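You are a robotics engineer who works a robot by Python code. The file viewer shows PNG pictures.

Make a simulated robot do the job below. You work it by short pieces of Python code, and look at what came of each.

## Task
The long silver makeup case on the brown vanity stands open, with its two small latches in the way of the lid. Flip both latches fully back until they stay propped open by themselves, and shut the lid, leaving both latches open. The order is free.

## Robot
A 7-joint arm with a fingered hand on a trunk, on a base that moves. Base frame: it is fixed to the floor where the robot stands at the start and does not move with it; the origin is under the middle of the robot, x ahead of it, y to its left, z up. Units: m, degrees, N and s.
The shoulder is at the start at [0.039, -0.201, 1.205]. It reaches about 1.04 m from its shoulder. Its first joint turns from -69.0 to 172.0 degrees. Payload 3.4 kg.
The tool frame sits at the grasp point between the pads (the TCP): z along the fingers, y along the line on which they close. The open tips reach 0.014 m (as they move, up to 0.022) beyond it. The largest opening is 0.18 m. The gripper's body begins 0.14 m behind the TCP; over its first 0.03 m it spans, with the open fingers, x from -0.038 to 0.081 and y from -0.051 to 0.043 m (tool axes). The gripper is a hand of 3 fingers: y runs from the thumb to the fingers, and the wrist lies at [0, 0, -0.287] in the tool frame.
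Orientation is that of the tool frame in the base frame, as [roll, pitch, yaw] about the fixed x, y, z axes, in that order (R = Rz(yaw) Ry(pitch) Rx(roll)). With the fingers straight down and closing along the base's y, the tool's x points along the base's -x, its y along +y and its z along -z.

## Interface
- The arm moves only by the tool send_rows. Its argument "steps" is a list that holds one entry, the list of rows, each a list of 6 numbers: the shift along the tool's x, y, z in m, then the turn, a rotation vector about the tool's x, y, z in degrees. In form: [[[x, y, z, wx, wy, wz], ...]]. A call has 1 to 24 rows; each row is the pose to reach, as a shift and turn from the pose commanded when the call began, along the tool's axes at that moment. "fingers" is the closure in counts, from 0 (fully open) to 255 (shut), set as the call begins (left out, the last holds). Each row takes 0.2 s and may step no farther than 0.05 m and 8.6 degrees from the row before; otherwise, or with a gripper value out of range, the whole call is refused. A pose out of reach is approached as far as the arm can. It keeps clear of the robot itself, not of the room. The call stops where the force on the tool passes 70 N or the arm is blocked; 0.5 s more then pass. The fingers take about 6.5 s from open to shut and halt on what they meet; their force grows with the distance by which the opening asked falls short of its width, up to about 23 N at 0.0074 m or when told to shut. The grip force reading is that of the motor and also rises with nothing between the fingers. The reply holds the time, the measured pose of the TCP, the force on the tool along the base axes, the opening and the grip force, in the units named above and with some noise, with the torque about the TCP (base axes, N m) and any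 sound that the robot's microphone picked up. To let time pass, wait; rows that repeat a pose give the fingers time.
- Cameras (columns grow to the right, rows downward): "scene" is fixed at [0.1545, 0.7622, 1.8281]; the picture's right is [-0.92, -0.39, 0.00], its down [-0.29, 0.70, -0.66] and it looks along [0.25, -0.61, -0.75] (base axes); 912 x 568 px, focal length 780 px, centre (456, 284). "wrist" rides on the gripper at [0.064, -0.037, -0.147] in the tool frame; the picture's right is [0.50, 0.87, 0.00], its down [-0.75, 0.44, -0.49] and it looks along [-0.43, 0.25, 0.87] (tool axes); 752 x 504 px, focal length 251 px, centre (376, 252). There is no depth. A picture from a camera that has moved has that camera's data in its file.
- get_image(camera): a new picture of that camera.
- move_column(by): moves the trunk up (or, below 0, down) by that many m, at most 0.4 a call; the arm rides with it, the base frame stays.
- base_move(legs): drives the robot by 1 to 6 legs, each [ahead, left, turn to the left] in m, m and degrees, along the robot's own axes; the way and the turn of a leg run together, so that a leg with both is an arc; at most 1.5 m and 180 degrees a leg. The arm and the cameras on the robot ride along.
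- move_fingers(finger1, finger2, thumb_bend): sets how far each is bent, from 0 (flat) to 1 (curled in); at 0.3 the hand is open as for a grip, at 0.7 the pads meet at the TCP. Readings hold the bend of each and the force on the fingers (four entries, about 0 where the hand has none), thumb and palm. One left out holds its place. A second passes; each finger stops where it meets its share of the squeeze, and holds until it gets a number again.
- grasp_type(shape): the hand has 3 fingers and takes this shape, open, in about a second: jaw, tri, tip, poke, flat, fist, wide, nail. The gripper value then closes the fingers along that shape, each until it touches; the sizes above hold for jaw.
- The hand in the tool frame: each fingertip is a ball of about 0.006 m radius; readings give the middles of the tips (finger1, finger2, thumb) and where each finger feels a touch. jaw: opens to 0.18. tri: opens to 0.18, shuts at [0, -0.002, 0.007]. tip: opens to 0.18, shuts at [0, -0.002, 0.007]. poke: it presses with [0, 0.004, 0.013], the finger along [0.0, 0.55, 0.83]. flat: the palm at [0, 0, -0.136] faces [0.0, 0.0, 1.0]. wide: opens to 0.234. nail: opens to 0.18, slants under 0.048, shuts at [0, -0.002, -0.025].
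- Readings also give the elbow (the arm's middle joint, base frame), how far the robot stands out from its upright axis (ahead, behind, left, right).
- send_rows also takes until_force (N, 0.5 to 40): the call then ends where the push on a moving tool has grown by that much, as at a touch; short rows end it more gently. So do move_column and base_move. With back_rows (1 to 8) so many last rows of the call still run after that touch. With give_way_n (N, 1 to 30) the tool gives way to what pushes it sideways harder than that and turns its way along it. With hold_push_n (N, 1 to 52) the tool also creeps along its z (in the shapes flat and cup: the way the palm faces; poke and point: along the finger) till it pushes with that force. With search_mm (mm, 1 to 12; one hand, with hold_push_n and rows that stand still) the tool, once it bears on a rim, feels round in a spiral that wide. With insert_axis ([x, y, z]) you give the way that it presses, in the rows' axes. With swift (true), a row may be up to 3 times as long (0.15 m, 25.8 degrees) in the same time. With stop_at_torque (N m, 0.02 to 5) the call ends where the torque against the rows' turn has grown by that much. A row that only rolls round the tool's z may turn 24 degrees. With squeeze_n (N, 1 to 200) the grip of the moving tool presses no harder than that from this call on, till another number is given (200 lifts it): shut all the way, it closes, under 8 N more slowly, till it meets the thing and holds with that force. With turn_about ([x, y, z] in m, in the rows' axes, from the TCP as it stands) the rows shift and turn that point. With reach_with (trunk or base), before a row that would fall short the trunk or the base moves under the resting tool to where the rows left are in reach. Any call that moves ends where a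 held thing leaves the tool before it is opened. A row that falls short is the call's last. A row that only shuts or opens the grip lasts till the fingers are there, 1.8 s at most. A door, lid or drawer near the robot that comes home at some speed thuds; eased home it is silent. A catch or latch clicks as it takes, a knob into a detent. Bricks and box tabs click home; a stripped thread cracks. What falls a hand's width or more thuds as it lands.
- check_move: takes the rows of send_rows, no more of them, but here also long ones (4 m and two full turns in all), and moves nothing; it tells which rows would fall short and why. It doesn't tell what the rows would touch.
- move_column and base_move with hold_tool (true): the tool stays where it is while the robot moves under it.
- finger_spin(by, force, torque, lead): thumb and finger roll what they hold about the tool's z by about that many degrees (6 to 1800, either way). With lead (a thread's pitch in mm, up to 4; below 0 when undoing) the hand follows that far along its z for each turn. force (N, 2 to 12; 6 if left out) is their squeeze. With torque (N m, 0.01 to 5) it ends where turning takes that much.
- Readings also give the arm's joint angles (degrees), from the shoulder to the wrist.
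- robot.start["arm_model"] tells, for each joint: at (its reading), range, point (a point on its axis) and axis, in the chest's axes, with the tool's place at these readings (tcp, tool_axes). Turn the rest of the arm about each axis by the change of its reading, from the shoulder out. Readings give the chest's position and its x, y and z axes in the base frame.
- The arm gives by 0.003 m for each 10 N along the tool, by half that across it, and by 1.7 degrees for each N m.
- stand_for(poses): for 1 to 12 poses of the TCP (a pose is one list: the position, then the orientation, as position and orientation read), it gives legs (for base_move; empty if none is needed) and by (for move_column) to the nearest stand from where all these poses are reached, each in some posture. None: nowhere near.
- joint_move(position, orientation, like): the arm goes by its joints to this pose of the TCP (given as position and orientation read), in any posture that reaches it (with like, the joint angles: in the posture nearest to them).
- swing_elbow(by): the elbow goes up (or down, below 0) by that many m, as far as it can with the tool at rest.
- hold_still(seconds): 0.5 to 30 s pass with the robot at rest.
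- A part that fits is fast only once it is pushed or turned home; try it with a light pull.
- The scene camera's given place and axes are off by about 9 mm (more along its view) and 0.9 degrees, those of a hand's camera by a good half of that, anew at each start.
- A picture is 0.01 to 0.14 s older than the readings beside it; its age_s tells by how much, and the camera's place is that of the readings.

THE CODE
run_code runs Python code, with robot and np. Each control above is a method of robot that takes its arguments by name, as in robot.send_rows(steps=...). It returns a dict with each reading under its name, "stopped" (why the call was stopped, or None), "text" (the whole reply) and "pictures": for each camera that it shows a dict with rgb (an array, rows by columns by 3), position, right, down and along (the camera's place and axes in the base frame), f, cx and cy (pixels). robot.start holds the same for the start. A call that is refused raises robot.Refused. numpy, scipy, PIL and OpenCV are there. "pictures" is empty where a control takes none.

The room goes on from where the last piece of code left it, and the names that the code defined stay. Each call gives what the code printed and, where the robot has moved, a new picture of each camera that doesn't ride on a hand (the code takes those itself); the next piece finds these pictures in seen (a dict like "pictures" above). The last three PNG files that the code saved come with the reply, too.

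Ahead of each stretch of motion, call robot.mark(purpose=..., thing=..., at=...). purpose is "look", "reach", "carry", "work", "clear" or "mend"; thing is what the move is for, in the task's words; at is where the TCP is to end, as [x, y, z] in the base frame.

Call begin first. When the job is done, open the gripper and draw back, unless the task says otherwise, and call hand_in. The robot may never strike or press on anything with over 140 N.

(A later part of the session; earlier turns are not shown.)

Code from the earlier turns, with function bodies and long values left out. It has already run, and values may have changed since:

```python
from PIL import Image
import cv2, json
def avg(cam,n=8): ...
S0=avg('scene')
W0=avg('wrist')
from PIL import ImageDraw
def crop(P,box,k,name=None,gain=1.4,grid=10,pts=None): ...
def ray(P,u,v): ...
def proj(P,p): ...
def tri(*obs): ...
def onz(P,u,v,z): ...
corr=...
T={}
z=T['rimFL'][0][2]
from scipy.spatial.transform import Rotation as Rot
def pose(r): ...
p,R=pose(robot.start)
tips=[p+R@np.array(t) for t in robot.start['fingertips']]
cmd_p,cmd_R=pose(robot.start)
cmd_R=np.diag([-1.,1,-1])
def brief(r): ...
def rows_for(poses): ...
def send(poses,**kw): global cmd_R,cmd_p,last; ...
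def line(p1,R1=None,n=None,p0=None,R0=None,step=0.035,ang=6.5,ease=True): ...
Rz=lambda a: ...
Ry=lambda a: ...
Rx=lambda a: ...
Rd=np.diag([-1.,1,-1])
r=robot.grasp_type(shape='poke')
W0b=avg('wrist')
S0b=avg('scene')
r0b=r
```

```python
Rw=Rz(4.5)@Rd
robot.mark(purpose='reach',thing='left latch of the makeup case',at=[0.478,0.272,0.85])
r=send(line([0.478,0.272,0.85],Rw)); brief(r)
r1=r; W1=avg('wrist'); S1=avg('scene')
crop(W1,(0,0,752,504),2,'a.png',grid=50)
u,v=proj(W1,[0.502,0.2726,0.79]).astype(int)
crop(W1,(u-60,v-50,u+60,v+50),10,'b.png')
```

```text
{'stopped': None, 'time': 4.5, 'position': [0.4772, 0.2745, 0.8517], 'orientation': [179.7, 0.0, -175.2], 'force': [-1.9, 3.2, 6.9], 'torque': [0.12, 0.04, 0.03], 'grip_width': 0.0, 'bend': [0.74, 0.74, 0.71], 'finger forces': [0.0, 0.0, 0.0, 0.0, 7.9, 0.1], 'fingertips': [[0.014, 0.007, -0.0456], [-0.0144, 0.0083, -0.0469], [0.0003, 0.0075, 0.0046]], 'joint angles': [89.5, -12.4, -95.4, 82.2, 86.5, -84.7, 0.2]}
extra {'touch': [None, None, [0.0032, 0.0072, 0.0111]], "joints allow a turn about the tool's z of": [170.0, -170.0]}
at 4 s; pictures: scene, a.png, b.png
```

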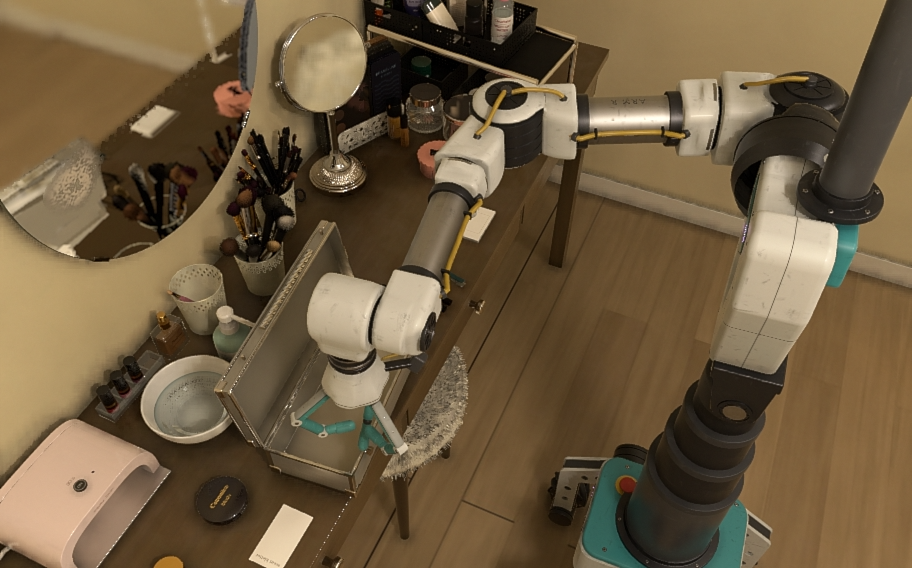

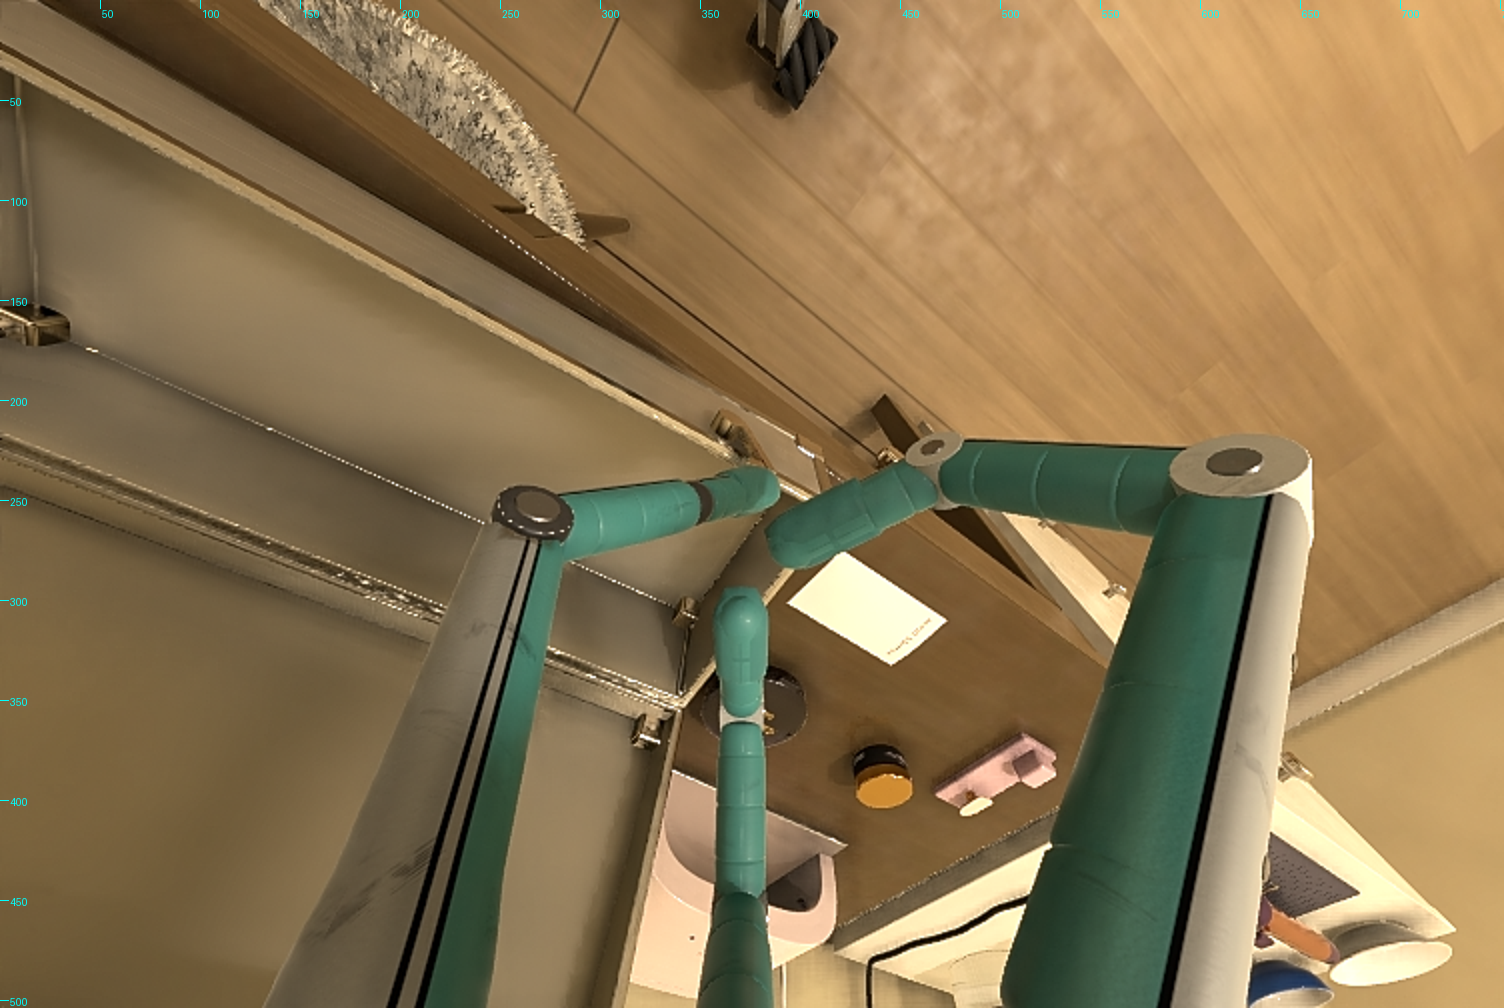

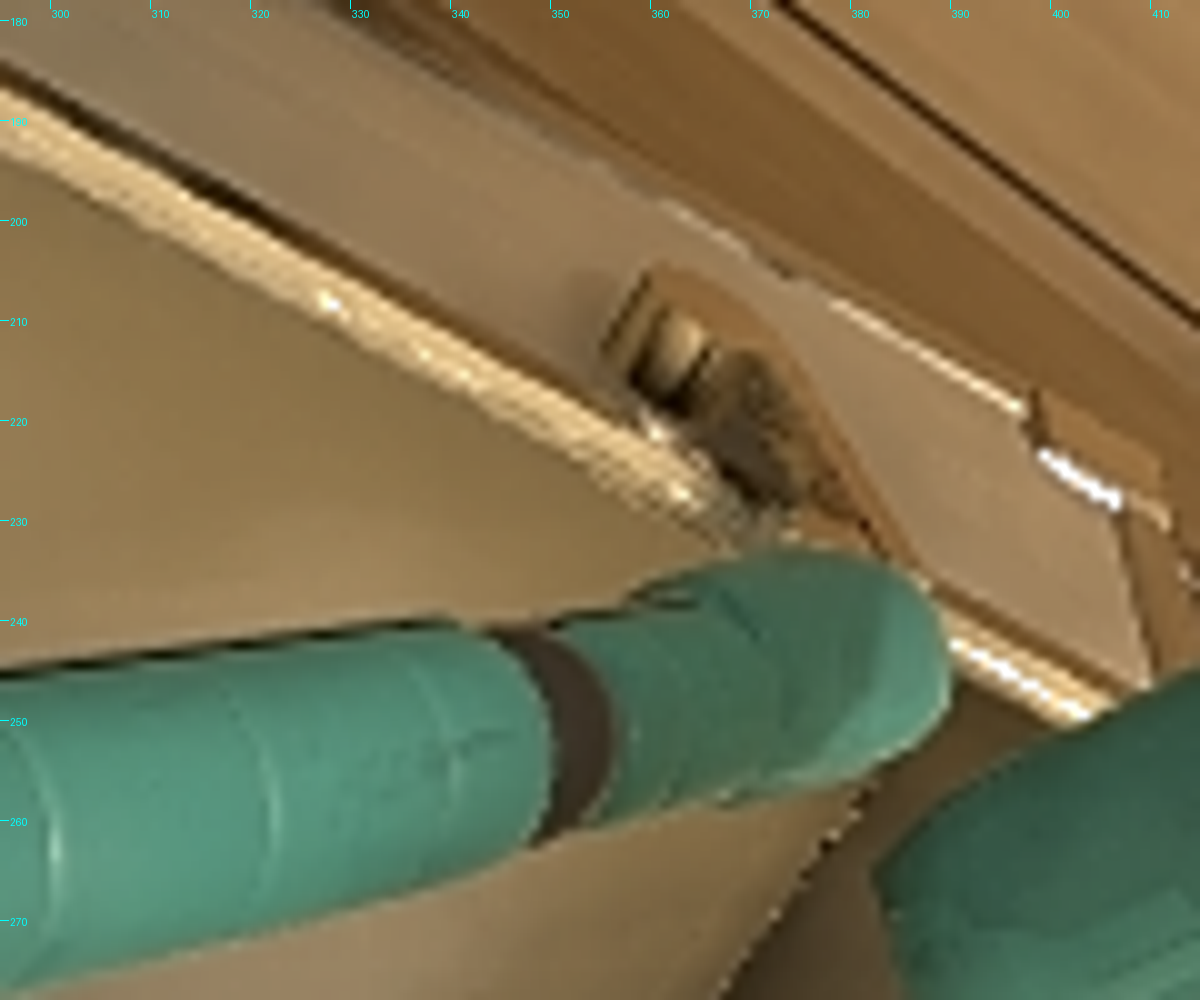

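```python
p,R=pose(r1); print('touch',p+R@np.array(r1['touch'][2]))
crop(W1,(300,250,540,430),6,'a.png')
crop(W0b,(120,140,260,330),7,'b.png')
crop(S1,(270,380,430,510),8,'c.png')
d=np.abs(S1['rgb']-S0['rgb']).mean(2)
print(d[440:500,260:350].mean(), d[380:400,210:235].mean(), d[480:520,200:240].mean())
```

```text
touch [0.47340389 0.2814648  0.84063785]
1.8135725308641975 1.3855833333333334 0.6332552083333334
at 4 s; pictures: a.png, b.png, c.png
```

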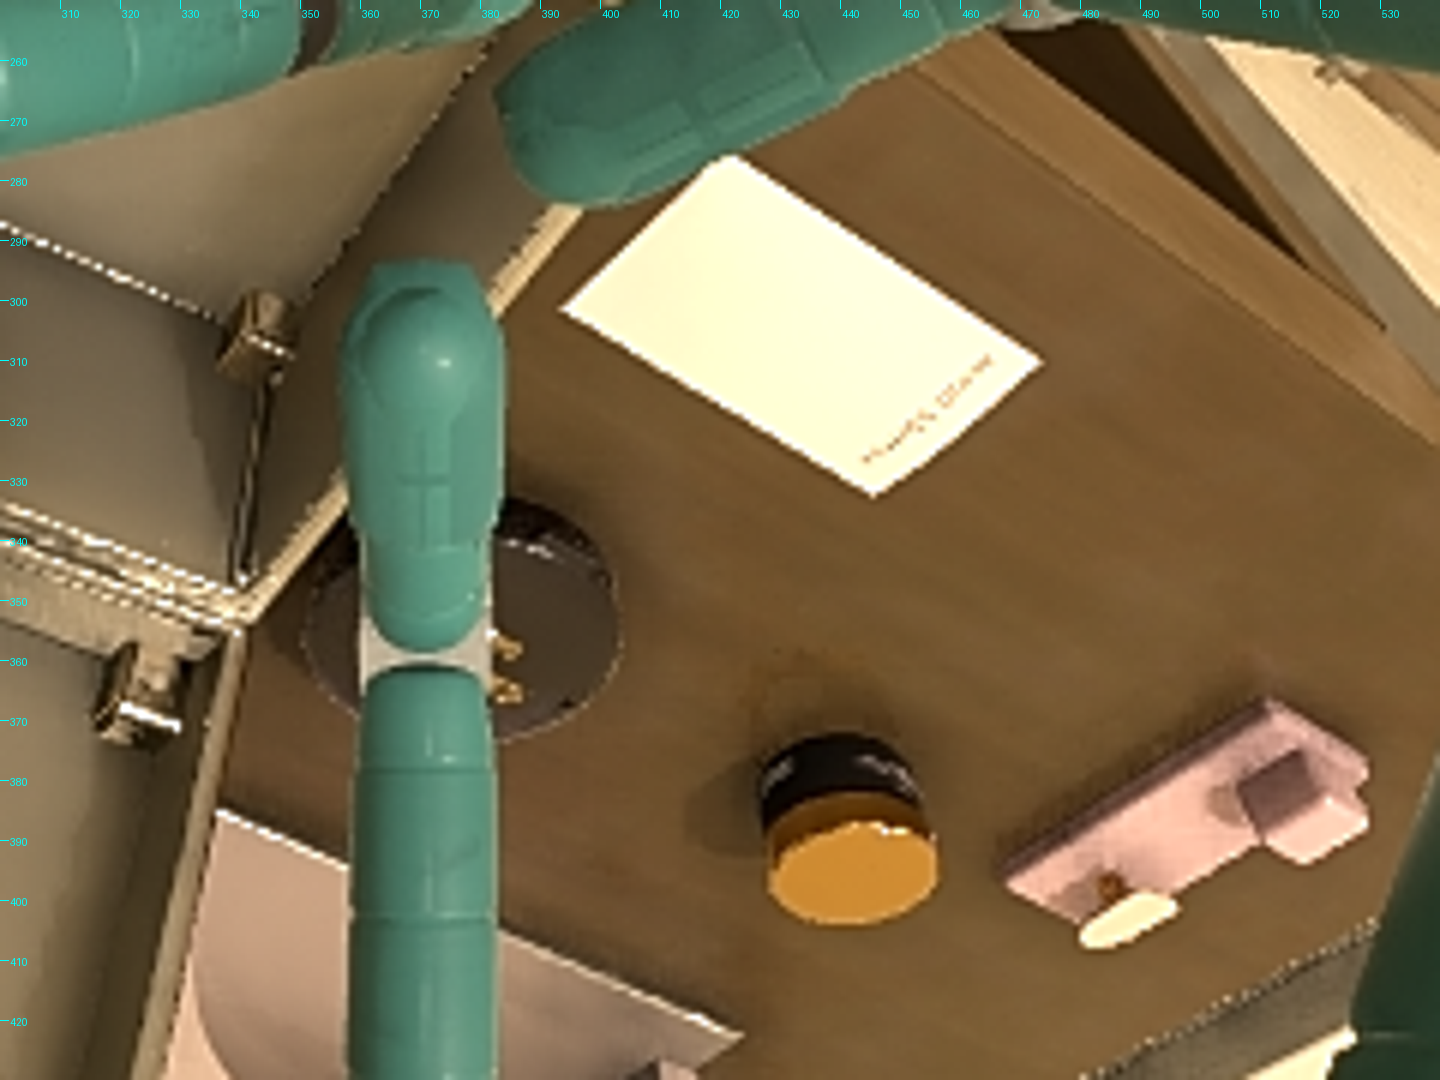

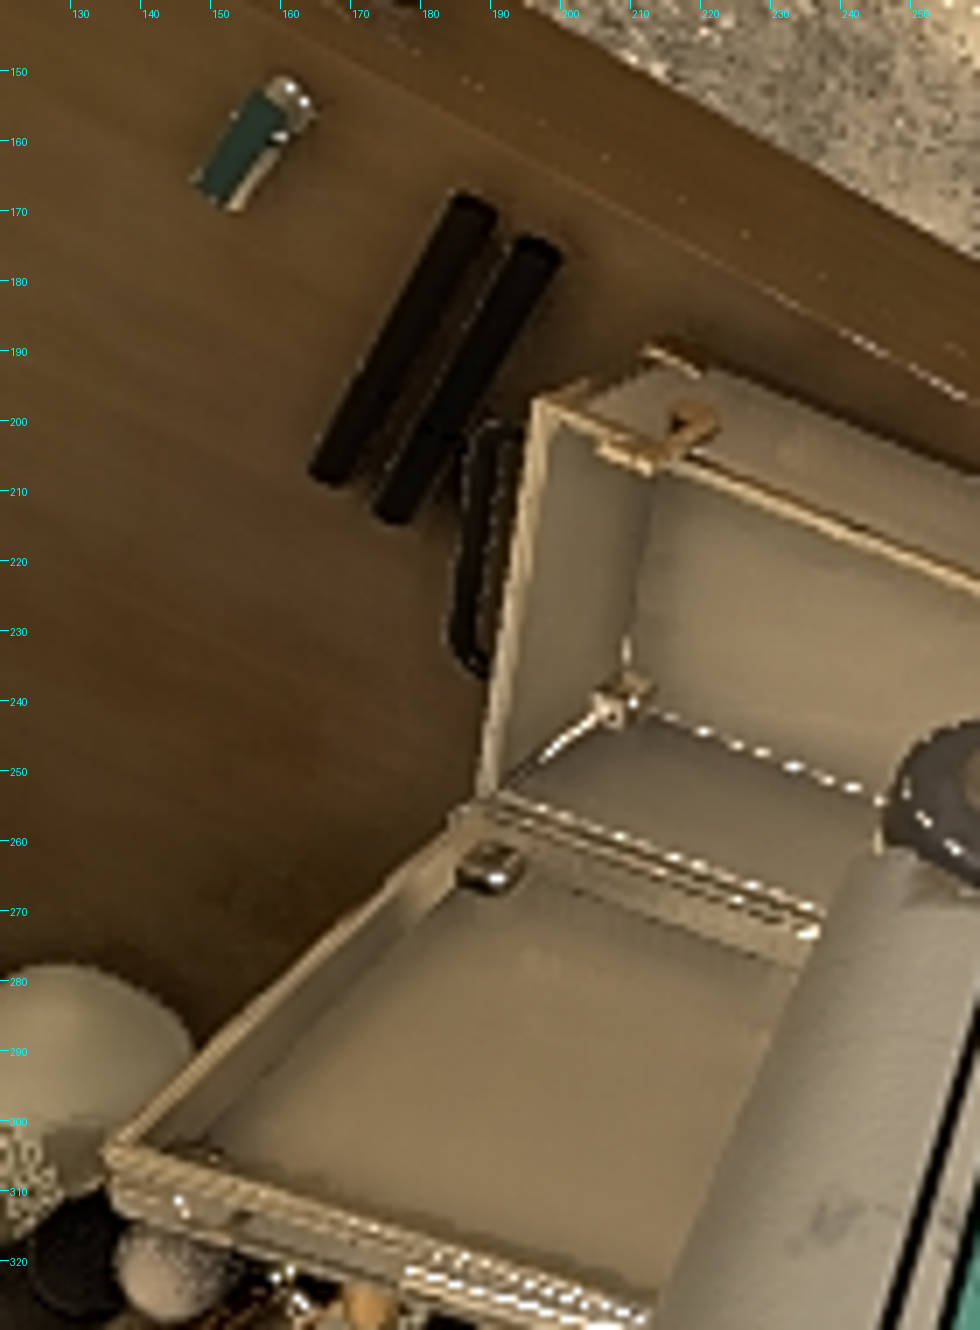

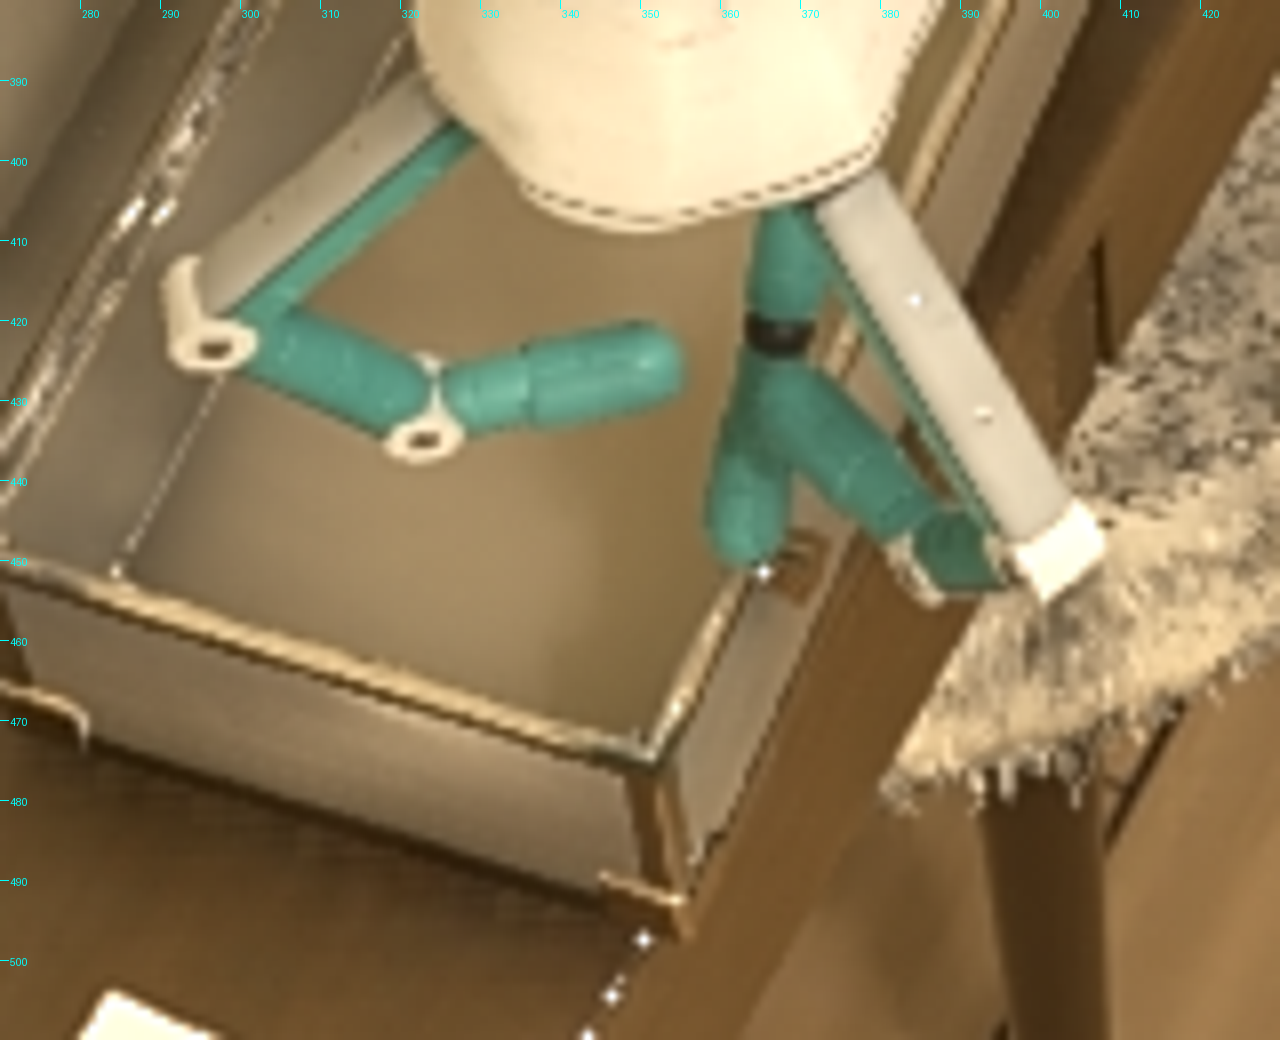

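```python
crop(S0b,(490,300,570,365),12,'a.png')
crop(W0b,(340,215,450,350),8,'b.png')
crop(W1,(0,0,320,240),4,'c.png')
```

```text
at 4 s; pictures: a.png, b.png, c.png
```

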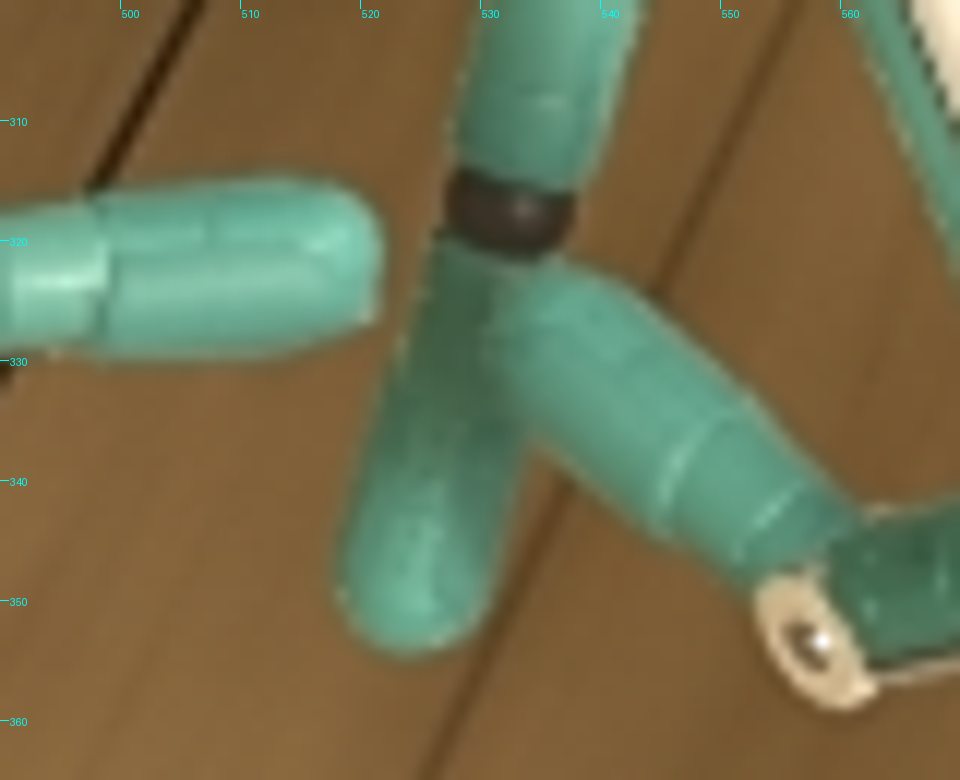

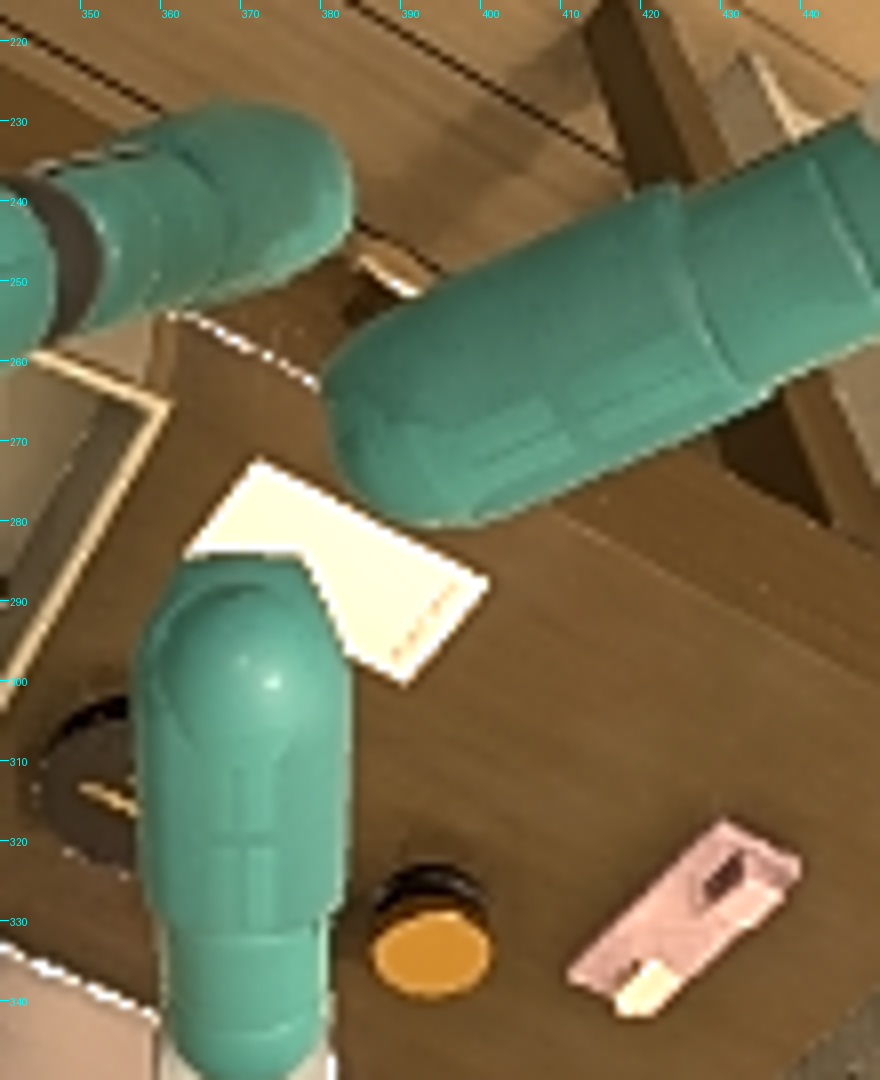

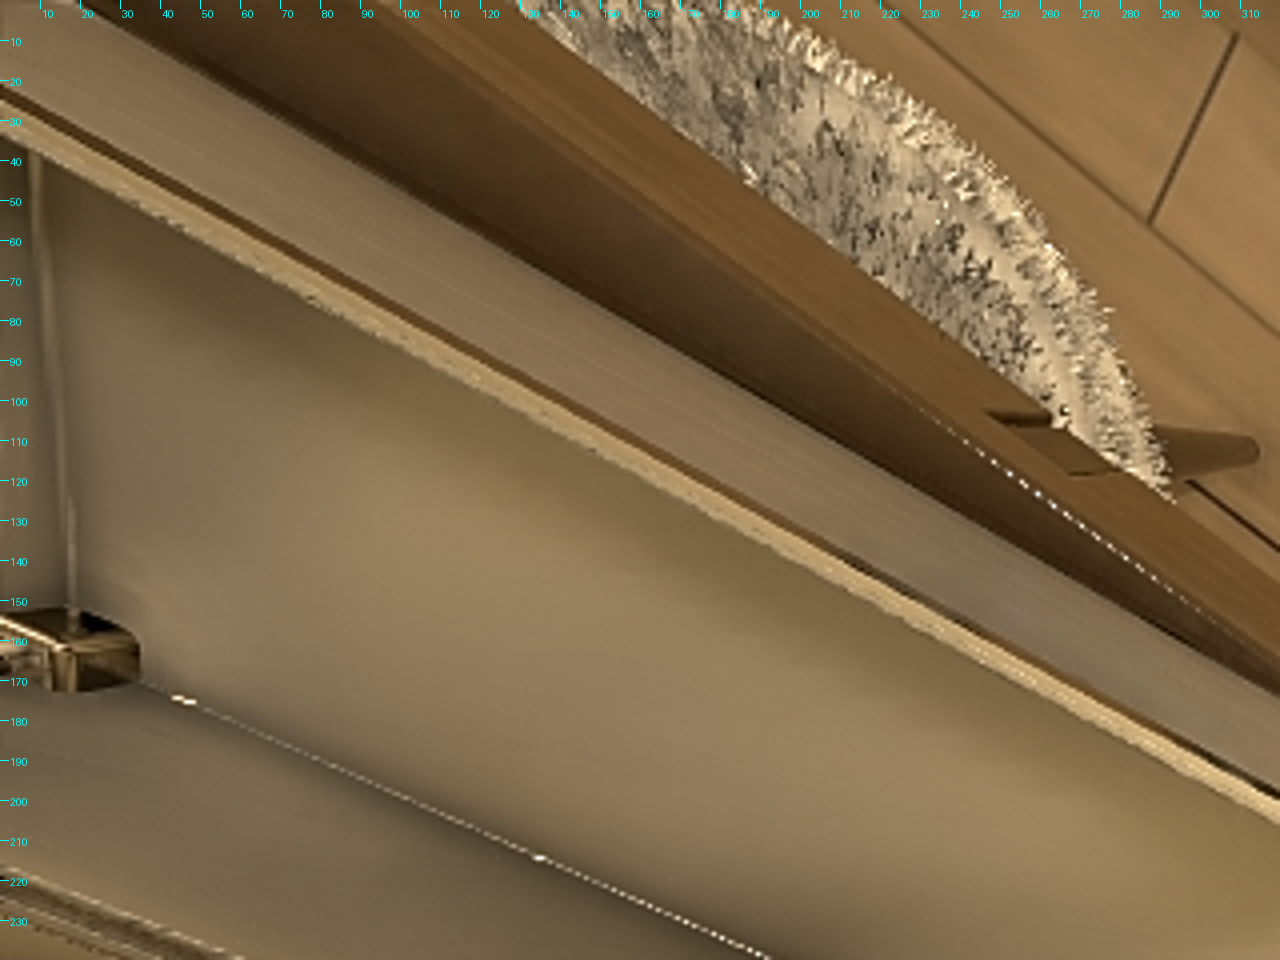

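```python
from scipy.optimize import least_squares
for P in (S0,S0b,S1): P['cam']='s'
for P in (W0,W0b,W1): P['cam']='w'
def camfix(P,c):
    M=np.c_[P['right'],P['down'],P['along']]
    U,_,Vt=np.linalg.svd(M); M=U@Vt
    return P['position']+M@c[:3], M@Rot.from_rotvec(c[3:6]).as_matrix(), P['f']*(1+c[6]), c[7]
def projc(P,p,c):
    o,M,f,k=camfix(P,c); q=(np.array(p)-o)@M; n=q[...,:2]/q[...,2:3]
    n=n*(1+k*(n**2).sum(-1,keepdims=True))
    return np.array([P['cx'],P['cy']])+f*n
obs={k:[(S0,*a),(W0,*b)] for k,(a,b) in corr.items()}
obs['card1'].append((W1,393.0,301.3)); obs['card2'].append((W1,421.5,275.2)); obs['card3'].append((W1,445.6,332.8))
obs['card4']=[(W0,401.3,287.6),(W1,474,310.3)]
obs['rimBL'].append((W1,340.5,353.5))
obs['yellow']=[(W0,394,334),(W1,442,395.3)]
obs['blush'].append((W1,377,356.5))
obs['pinkA']=[(W0,411,336.8),(W1,467.3,396.5)]
obs['pinkB']=[(W0,430.6,317.6),(W1,511.5,367.3)]
obs['lamp1']=[(W0,337.3,331.8),(W1,336,385),(S0,171.5,470)]
obs['lamp2']=[(W0,391,355.5),(W1,424,422.5)]
obs['floorT']=[(W0,309.5,97.5),(W1,309.3,8.3),(S0,512,523)]
obs['floorT2']=[(W0,297.5,127),(W1,287.3,56),(S0,463,501.5)]
obs['rimFR']=[(S0,431,301.5),(W0b,196.8,197.3)]
obs['lidFR']=[(S0,334.5,222.5),(W0b,135.5,304.5)]
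obs['latchRtop']=[(S0,427.5,310),(W0b,209.5,205.3)]
obs['inBR'].append((W1,17,160))
def tipw(r,i):
    p,R=pose(r); return p+R@np.array(r['fingertips'][i])
known=[(S0,tipw(robot.start,0),586,406.5,1.5),(S0,tipw(robot.start,1),438.3,357,1.5),
(S0b,tipw(r0b,2),524.3,349,0.7),(S0b,tipw(r0b,1),516.3,321,0.7),
(S1,tipw(r1,2),363.2,446.4,0.7),(S1,tipw(r1,1),351,424.5,0.7),
(W0b,tipw(r0b,2),375.3,239.7,1.2),(W0b,tipw(r0b,1),370.4,298.8,1.2),(W0b,tipw(r0b,0),394,268,1.5),
(W1,tipw(r1,2),381,245,1.2),(W1,tipw(r1,1),370.6,309.3,1.2),(W1,tipw(r1,0),397,271,1.5),
(W0,tipw(robot.start,1),372.5,335.5,1.2)]
def BA(obs,known,verbose=True):
    names=list(obs)
    x0=np.r_[np.zeros(16),np.concatenate([tri(*obs[n])[0] for n in names])]
    sig=np.r_[[.007,.007,.012],[.012]*3,.01,.05,[.004,.004,.006],[.008]*3,.01,.03]
    def res(x):
        C={'s':x[:8],'w':x[8:16]}; X=dict(zip(names,x[16:].reshape(-1,3)))
        out=[x[:16]/sig]
        for n in names:
            for P,u,v in obs[n]: out.append((projc(P,X[n],C[P['cam']])-[u,v])/0.8)
        for P,p,u,v,s in known: out.append((projc(P,p,C[P['cam']])-[u,v])/s)
        z=lambda n:X[n][2]
        out.append(np.array([z('rimFL')-z('rimFR'),z('rimFL')-z('rimBL'),z('rimBR')-z('rimFR'),z('lidFL')-z('lidFR'),z('card1')-z('card2'),z('card1')-z('card3'),z('card1')-z('card4'),z('pad1')-z('pad2'),z('pad1')-z('pad3'),z('pad1')-z('pad4'),(z('pad1')-z('card1')-0.008)/3,z('floorT')/2,z('floorT2')/2])/0.0015)
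        return np.concatenate(out)
    s=least_squares(res,x0,loss='soft_l1',x_scale=0.01)
    C={'s':s.x[:8],'w':s.x[8:16]}; X=dict(zip(names,s.x[16:].reshape(-1,3)))
    if verbose:
        np.set_printoptions(precision=4,suppress=True,linewidth=150)
        print(C,s.cost)
        for n in names: print(n,X[n],[np.round(projc(P,X[n],C[P['cam']])-[u,v],1).tolist() for P,u,v in obs[n]])
        print([np.round(projc(P,p,C[P['cam']])-[u,v],1).tolist() for P,p,u,v,s_ in known])
    return C,X
C,X=BA(obs,known)
```

```text
{'s': array([ 0.001 , -0.007 ,  0.0048,  0.0061,  0.0166, -0.0053,  0.0019, -0.0408]), 'w': array([ 0.0005, -0.0012, -0.004 ,  0.0002,  0.0066, -0.0141, -0.0019, -0.0015])} 26.08140668415055
rimFL [0.476  0.3206 0.8277] [[-0.1, 0.1], [-0.1, -0.1]]
rimBL [0.6114 0.3306 0.8278] [[-0.1, 0.0], [0.2, -0.6], [-0.1, 0.1]]
lidFL [0.636  0.3331 0.9611] [[-0.0, -0.2], [0.2, -0.1]]
lidFLtop [0.6586 0.3376 0.9571] [[0.1, 0.4], [-0.6, 0.3]]
rimBR [ 0.6388 -0.0057  0.8271] [[0.2, 0.1], [-0.1, 0.3]]
card1 [0.5677 0.371  0.7611] [[0.1, -0.1], [-0.1, 0.0], [0.1, 0.1]]
card2 [0.5171 0.3734 0.7615] [[-0.1, 0.2], [-0.1, -0.0], [-0.1, -0.1]]
card3 [0.5706 0.4627 0.761 ] [[0.0, -0.1], [0.2, -0.1], [-0.0, 0.1]]
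blush [0.6496 0.4046 0.7747] [[0.4, 0.8], [-0.5, 0.3], [-0.3, 0.3]]
latchLtop [0.475  0.2693 0.8415] [[-0.3, -0.4], [0.6, -0.5]]
botFL [0.4756 0.3213 0.7615] [[0.1, 0.1], [-0.2, 0.2]]
inBR [0.6234 0.0029 0.7725] [[0.3, -0.2], [0.2, -1.0], [-0.0, 0.4]]
button [0.8095 0.4875 0.839 ] [[-0.1, -0.2], [0.3, -0.2]]
pad1 [ 0.5574 -0.2356  0.769 ] [[0.2, 0.2], [-0.2, 0.3]]
pad2 [ 0.555  -0.3257  0.769 ] [[0.0, 0.0], [-0.0, 0.0]]
pad3 [ 0.4967 -0.3234  0.7691] [[-0.2, -0.1], [0.1, -0.2]]
pad4 [ 0.4979 -0.233   0.769 ] [[-0.1, 0.8], [-0.4, 0.1]]
card4 [0.5198 0.4638 0.7612] [[0.1, -0.0], [-0.1, -0.0]]
yellow [0.6524 0.5247 0.7856] [[0.0, -0.0], [-0.0, 0.0]]
pinkA [0.6529 0.5865 0.7665] [[0.1, -0.2], [-0.1, 0.1]]
pinkB [0.5666 0.5942 0.7609] [[-0.1, 0.1], [0.0, -0.1]]
lamp1 [0.7453 0.3939 0.7693] [[1.2, 0.8], [-1.6, -0.0], [0.3, 0.5]]
lamp2 [0.7519 0.5802 0.7671] [[0.3, -0.2], [-0.1, 0.1]]
floorT [ 0.3142 -0.0761  0.0003] [[0.2, 0.1], [-0.2, 0.7], [1.0, -0.1]]
floorT2 [ 0.451  -0.0799  0.0001] [[-0.5, -0.0], [0.2, -0.8], [-0.8, 0.2]]
rimFR [ 0.5011 -0.0165  0.8273] [[0.1, -0.3], [0.2, 0.1]]
lidFR [ 0.6617 -0.0039  0.9612] [[-0.0, -0.4], [0.3, -0.1]]
latchRtop [0.4943 0.014  0.8425] [[-0.1, -0.4], [0.3, -0.2]]
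[[-0.3, -0.2], [1.9, -0.8], [0.2, 0.0], [-0.1, 0.4], [-0.3, -0.6], [-1.0, -0.3], [3.0, 1.5], [2.9, 1.1], [3.8, -1.2], [-1.4, -1.3], [-2.6, 0.1], [-2.5, -1.8], [0.7, -0.1]]
at 4 s; pictures: none, as the robot has not moved
```

```python
def proj(P,p): return projc(P,p,C[P['cam']])
def rayc(P,u,v):
    o,M,f,k=camfix(P,C[P['cam']]); nd=np.array([u-P['cx'],v-P['cy']])/f; n=nd.copy()
    for _ in range(20): n=nd/(1+k*(n@n))
    d=M@np.r_[n,1]; return o,d/np.linalg.norm(d)
def tric(*ob):
    A=np.zeros((3,3));b=np.zeros(3);L=[]
    for P,u,v in ob:
        o,d=rayc(P,u,v);M=np.eye(3)-np.outer(d,d);A+=M;b+=M@o;L.append((o,M))
    p=np.linalg.solve(A,b); return p,[round(float(np.linalg.norm(M@(p-o))),4) for o,M in L]
_avg=avg
def snap(cam,n=8):
    P=_avg(cam,n); P['cam']=cam[0]; return P
e=X['rimFL']-X['rimFR']; yaw=np.degrees(np.arctan2(-e[0],e[1])); print(yaw)
Rc=Rz(yaw); Oc=X['rimFL'].copy()
toC=lambda p:(np.array(p)-Oc)@Rc
toB=lambda q:Oc+np.array(q)@Rc.T
for n in('rimFR','rimBL','rimBR','lidFL','lidFR','lidFLtop','latchLtop','latchRtop','botFL'): print(n,toC(X[n]))
print('thumb',toC(tipw(r1,2)))
def rect(P,axis,val,r1_,r2_,ppm=10,gain=1.4):
    # axis 'a': horizontal = b (left at the left), vertical = z ; axis 'b': horizontal = a ; axis 'z': horizontal = b, vertical = a
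    h=np.arange(r1_[0],r1_[1],np.sign(r1_[1]-r1_[0])/ppm); v=np.arange(r2_[0],r2_[1],np.sign(r2_[1]-r2_[0])/ppm)
    H,V=np.meshgrid(h,v); K=np.full_like(H,val)
    Q={'a':(K,H,V),'b':(H,K,V),'z':(V,H,K)}[axis]
    uv=proj(P,toB(np.stack(Q,-1)/1000)).astype(np.float32)-0.5
    im=cv2.remap(np.asarray(P['rgb'],np.float32),uv[...,0],uv[...,1],cv2.INTER_CUBIC)
    im=Image.fromarray(np.clip(im*gain,0,255).astype(np.uint8)); d=ImageDraw.Draw(im)
    for i,x in enumerate(h):
        if abs(x/10-round(x/10))<1e-4: d.line([(i,0),(i,8)],fill=(0,255,255)); d.text((i+2,8),'%d'%round(x),fill=(0,255,255))
    for i,x in enumerate(v):
        if abs(x/10-round(x/10))<1e-4: d.line([(0,i),(8,i)],fill=(0,255,255)); d.text((10,i-4),'%d'%round(x),fill=(0,255,255))
    return im
def tile(ims,name,cols=None):
    cols=cols or len(ims); w=max(i.width for i in ims); h=max(i.height for i in ims); rows=-(-len(ims)//cols)
    o=Image.new('RGB',((w+4)*cols,(h+4)*rows))
    for k,i in enumerate(ims): o.paste(i,((k%cols)*(w+4),(k//cols)*(h+4)))
    o.save(name)
tile([rect(W0,'a',-5,(-20,-80),(30,-40),8),rect(W1,'a',-5,(-20,-80),(30,-40),8),rect(W0b,'a',-5,(-280,-340),(30,-40),8)],'a.png')
tile([crop(S0,(352,430,384,464),20),crop(S1,(352,430,384,464),20)],'b.png')
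tile([crop(S0,(228,342,260,374),20),crop(S0,(306,215,338,247),20)],'c.png')
```

```text
4.258222607673213
rimFR [ 0.     -0.3381 -0.0003]
rimBL [ 0.1358 -0.0002  0.0002]
rimBR [ 0.1382 -0.3375 -0.0005]
lidFL [0.1605 0.0006 0.1334]
lidFR [ 0.1611 -0.3375  0.1335]
lidFLtop [0.1834 0.0034 0.1295]
latchLtop [-0.0048 -0.0511  0.0138]
latchRtop [-0.0045 -0.3072  0.0148]
botFL [-0.0003  0.0007 -0.0661]
thumb [-0.0026 -0.0386  0.0195]
at 4 s; pictures: a.png, b.png, c.png
```

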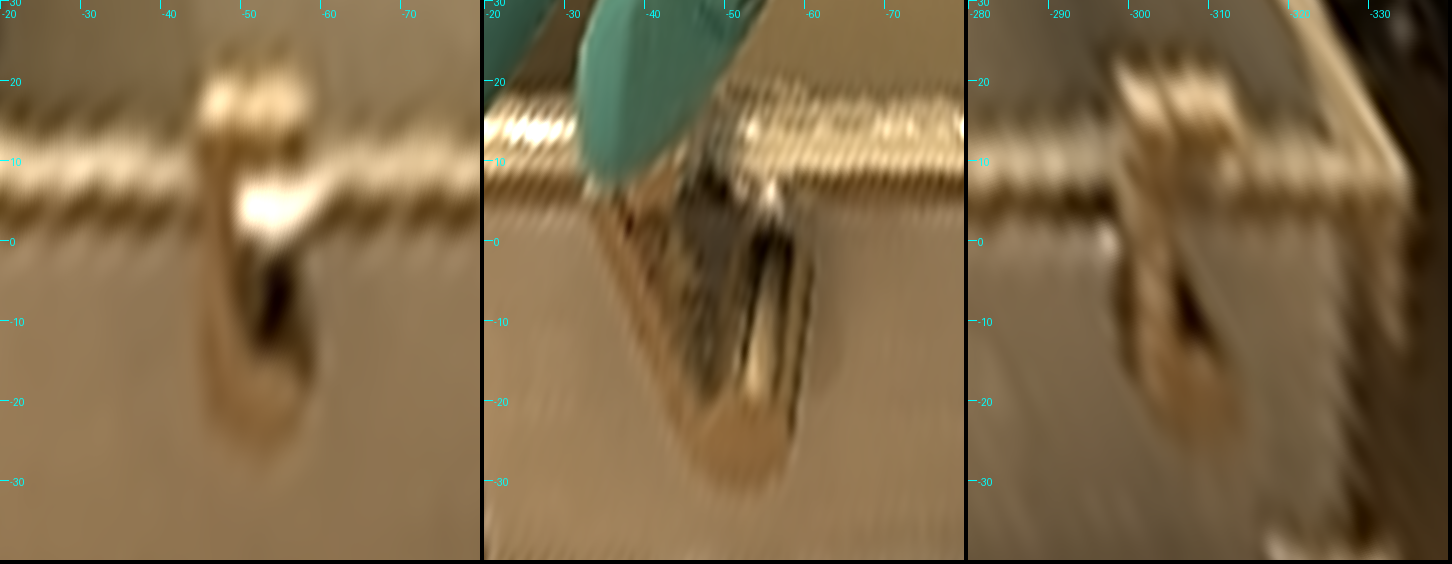

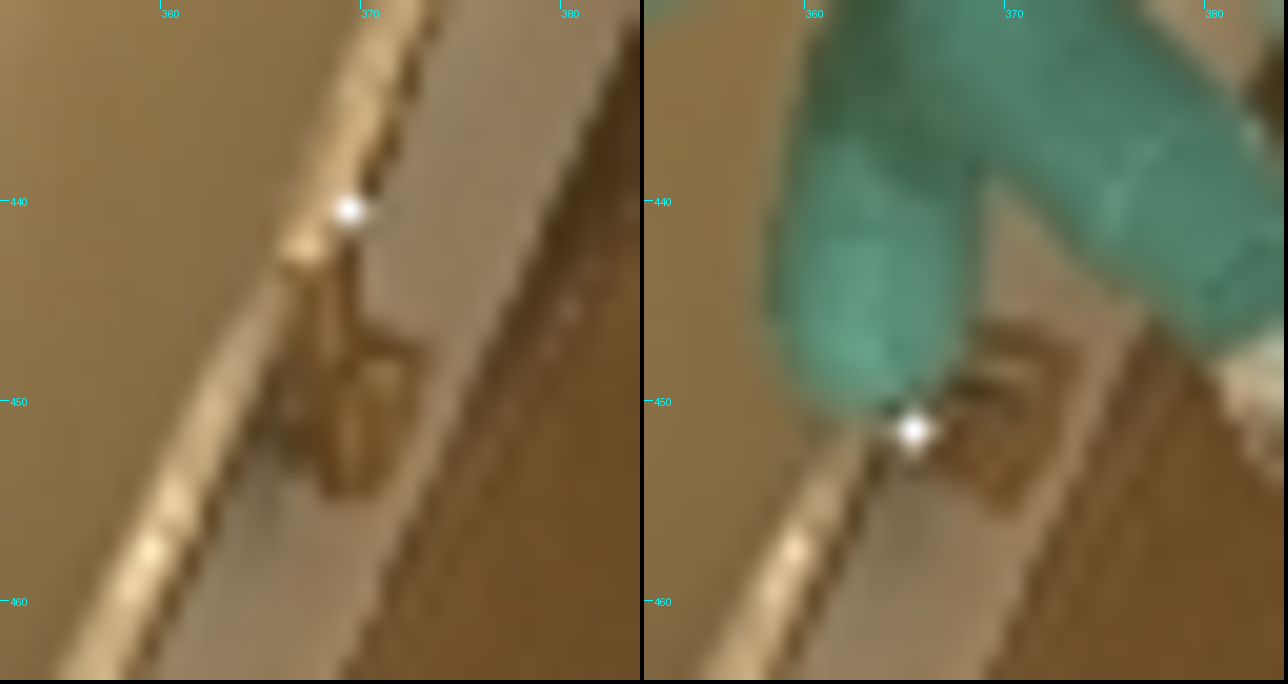

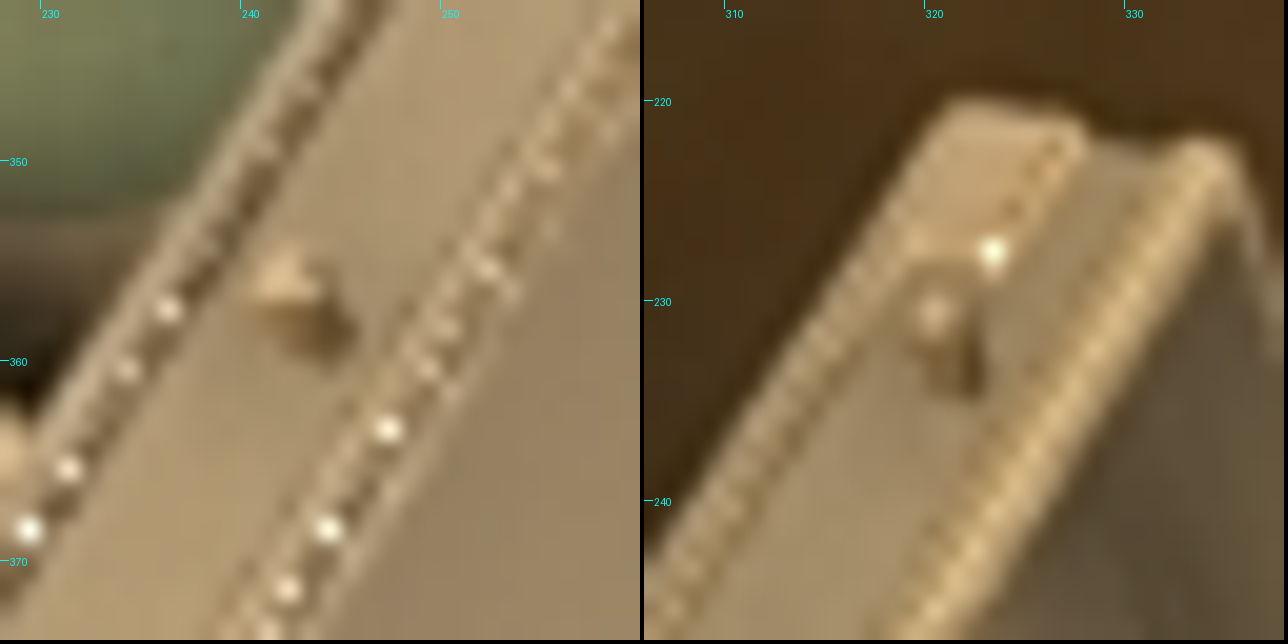

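```python
TIP=np.array([0,0.0035,0.0065])
def tcp_for(q_mm,R): return toB(np.array(q_mm)/1000)-R@TIP
Rl=Rc@Ry(-30)@Rd
print(Rl[:,2])
def tipC(r): return (toC(tipw(r,2))*1000).round(1)
def sl(R0,R1,t): return R0@Rot.from_rotvec(Rot.from_matrix(R0.T@R1).as_rotvec()*t).as_matrix()
way=[((-3,-39,21),0),((-5,-37,28),0.05),((-10,-42,32),0.25),((-14,-52,32),0.5),((-16,-63,28),0.75),((-16,-70,22),0.93),((-15,-72,17),1)]
poses=[(tcp_for(q,sl(Rw,Rl,t)),sl(Rw,Rl,t)) for q,t in way]
print(robot.check_move(steps=[rows_for(poses)])['text'])
print(robot.check_move(steps=[rows_for([poses[-1],(tcp_for((-10,-325,10),Rl),Rl),(tcp_for((-10,-285,-20),Rl),Rl)])])['text'])
robot.mark(purpose='reach',thing='left latch of the makeup case',at=list(map(float,poses[-1][0])))
r=send(poses); brief(r); print(tipC(r))
r2=r; W2=snap('wrist'); S2=snap('scene')
crop(W2,(0,0,752,504),2,'a.png',grid=50)
tile([rect(W2,'a',-6,(-5,-95),(35,-55),10)],'b.png')
crop(S2,(340,415,400,475),14,'c.png')
```

```text
[ 0.4986  0.0371 -0.866 ]
every row is in reach
fingertips at the last pose, as now bent (base frame): [[0.427, 0.249, 0.883], [0.45, 0.252, 0.898], [0.464, 0.252, 0.847]]
every row is in reach
fingertips at the last pose, as now bent (base frame): [[0.448, 0.037, 0.846], [0.471, 0.04, 0.861], [0.485, 0.04, 0.81]]
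{'stopped': None, 'time': 7.0, 'position': [0.4624, 0.2444, 0.8493], 'orientation': [179.9, 29.9, -175.6], 'force': [1.3, -0.1, 0.2], 'torque': [-0.01, -0.02, -0.03], 'grip_width': 0.0, 'bend': [0.74, 0.74, 0.7], 'finger forces': [0.1, 0.1, 0.0, 0.1, 0.0, 0.0], 'fingertips': [[0.014, 0.007, -0.0456], [-0.0144, 0.0083, -0.0469], [0.0003, 0.0005, 0.0065]], 'joint angles': [93.5, -9.5, -110.7, 109.8, 55.8, -85.4, 31.8]}
extra {"joints allow a turn about the tool's z of": [200.0, -220.0]}
[-16.2 -74.5  15.9]
at 7 s; pictures: scene, a.png, b.png, c.png
```

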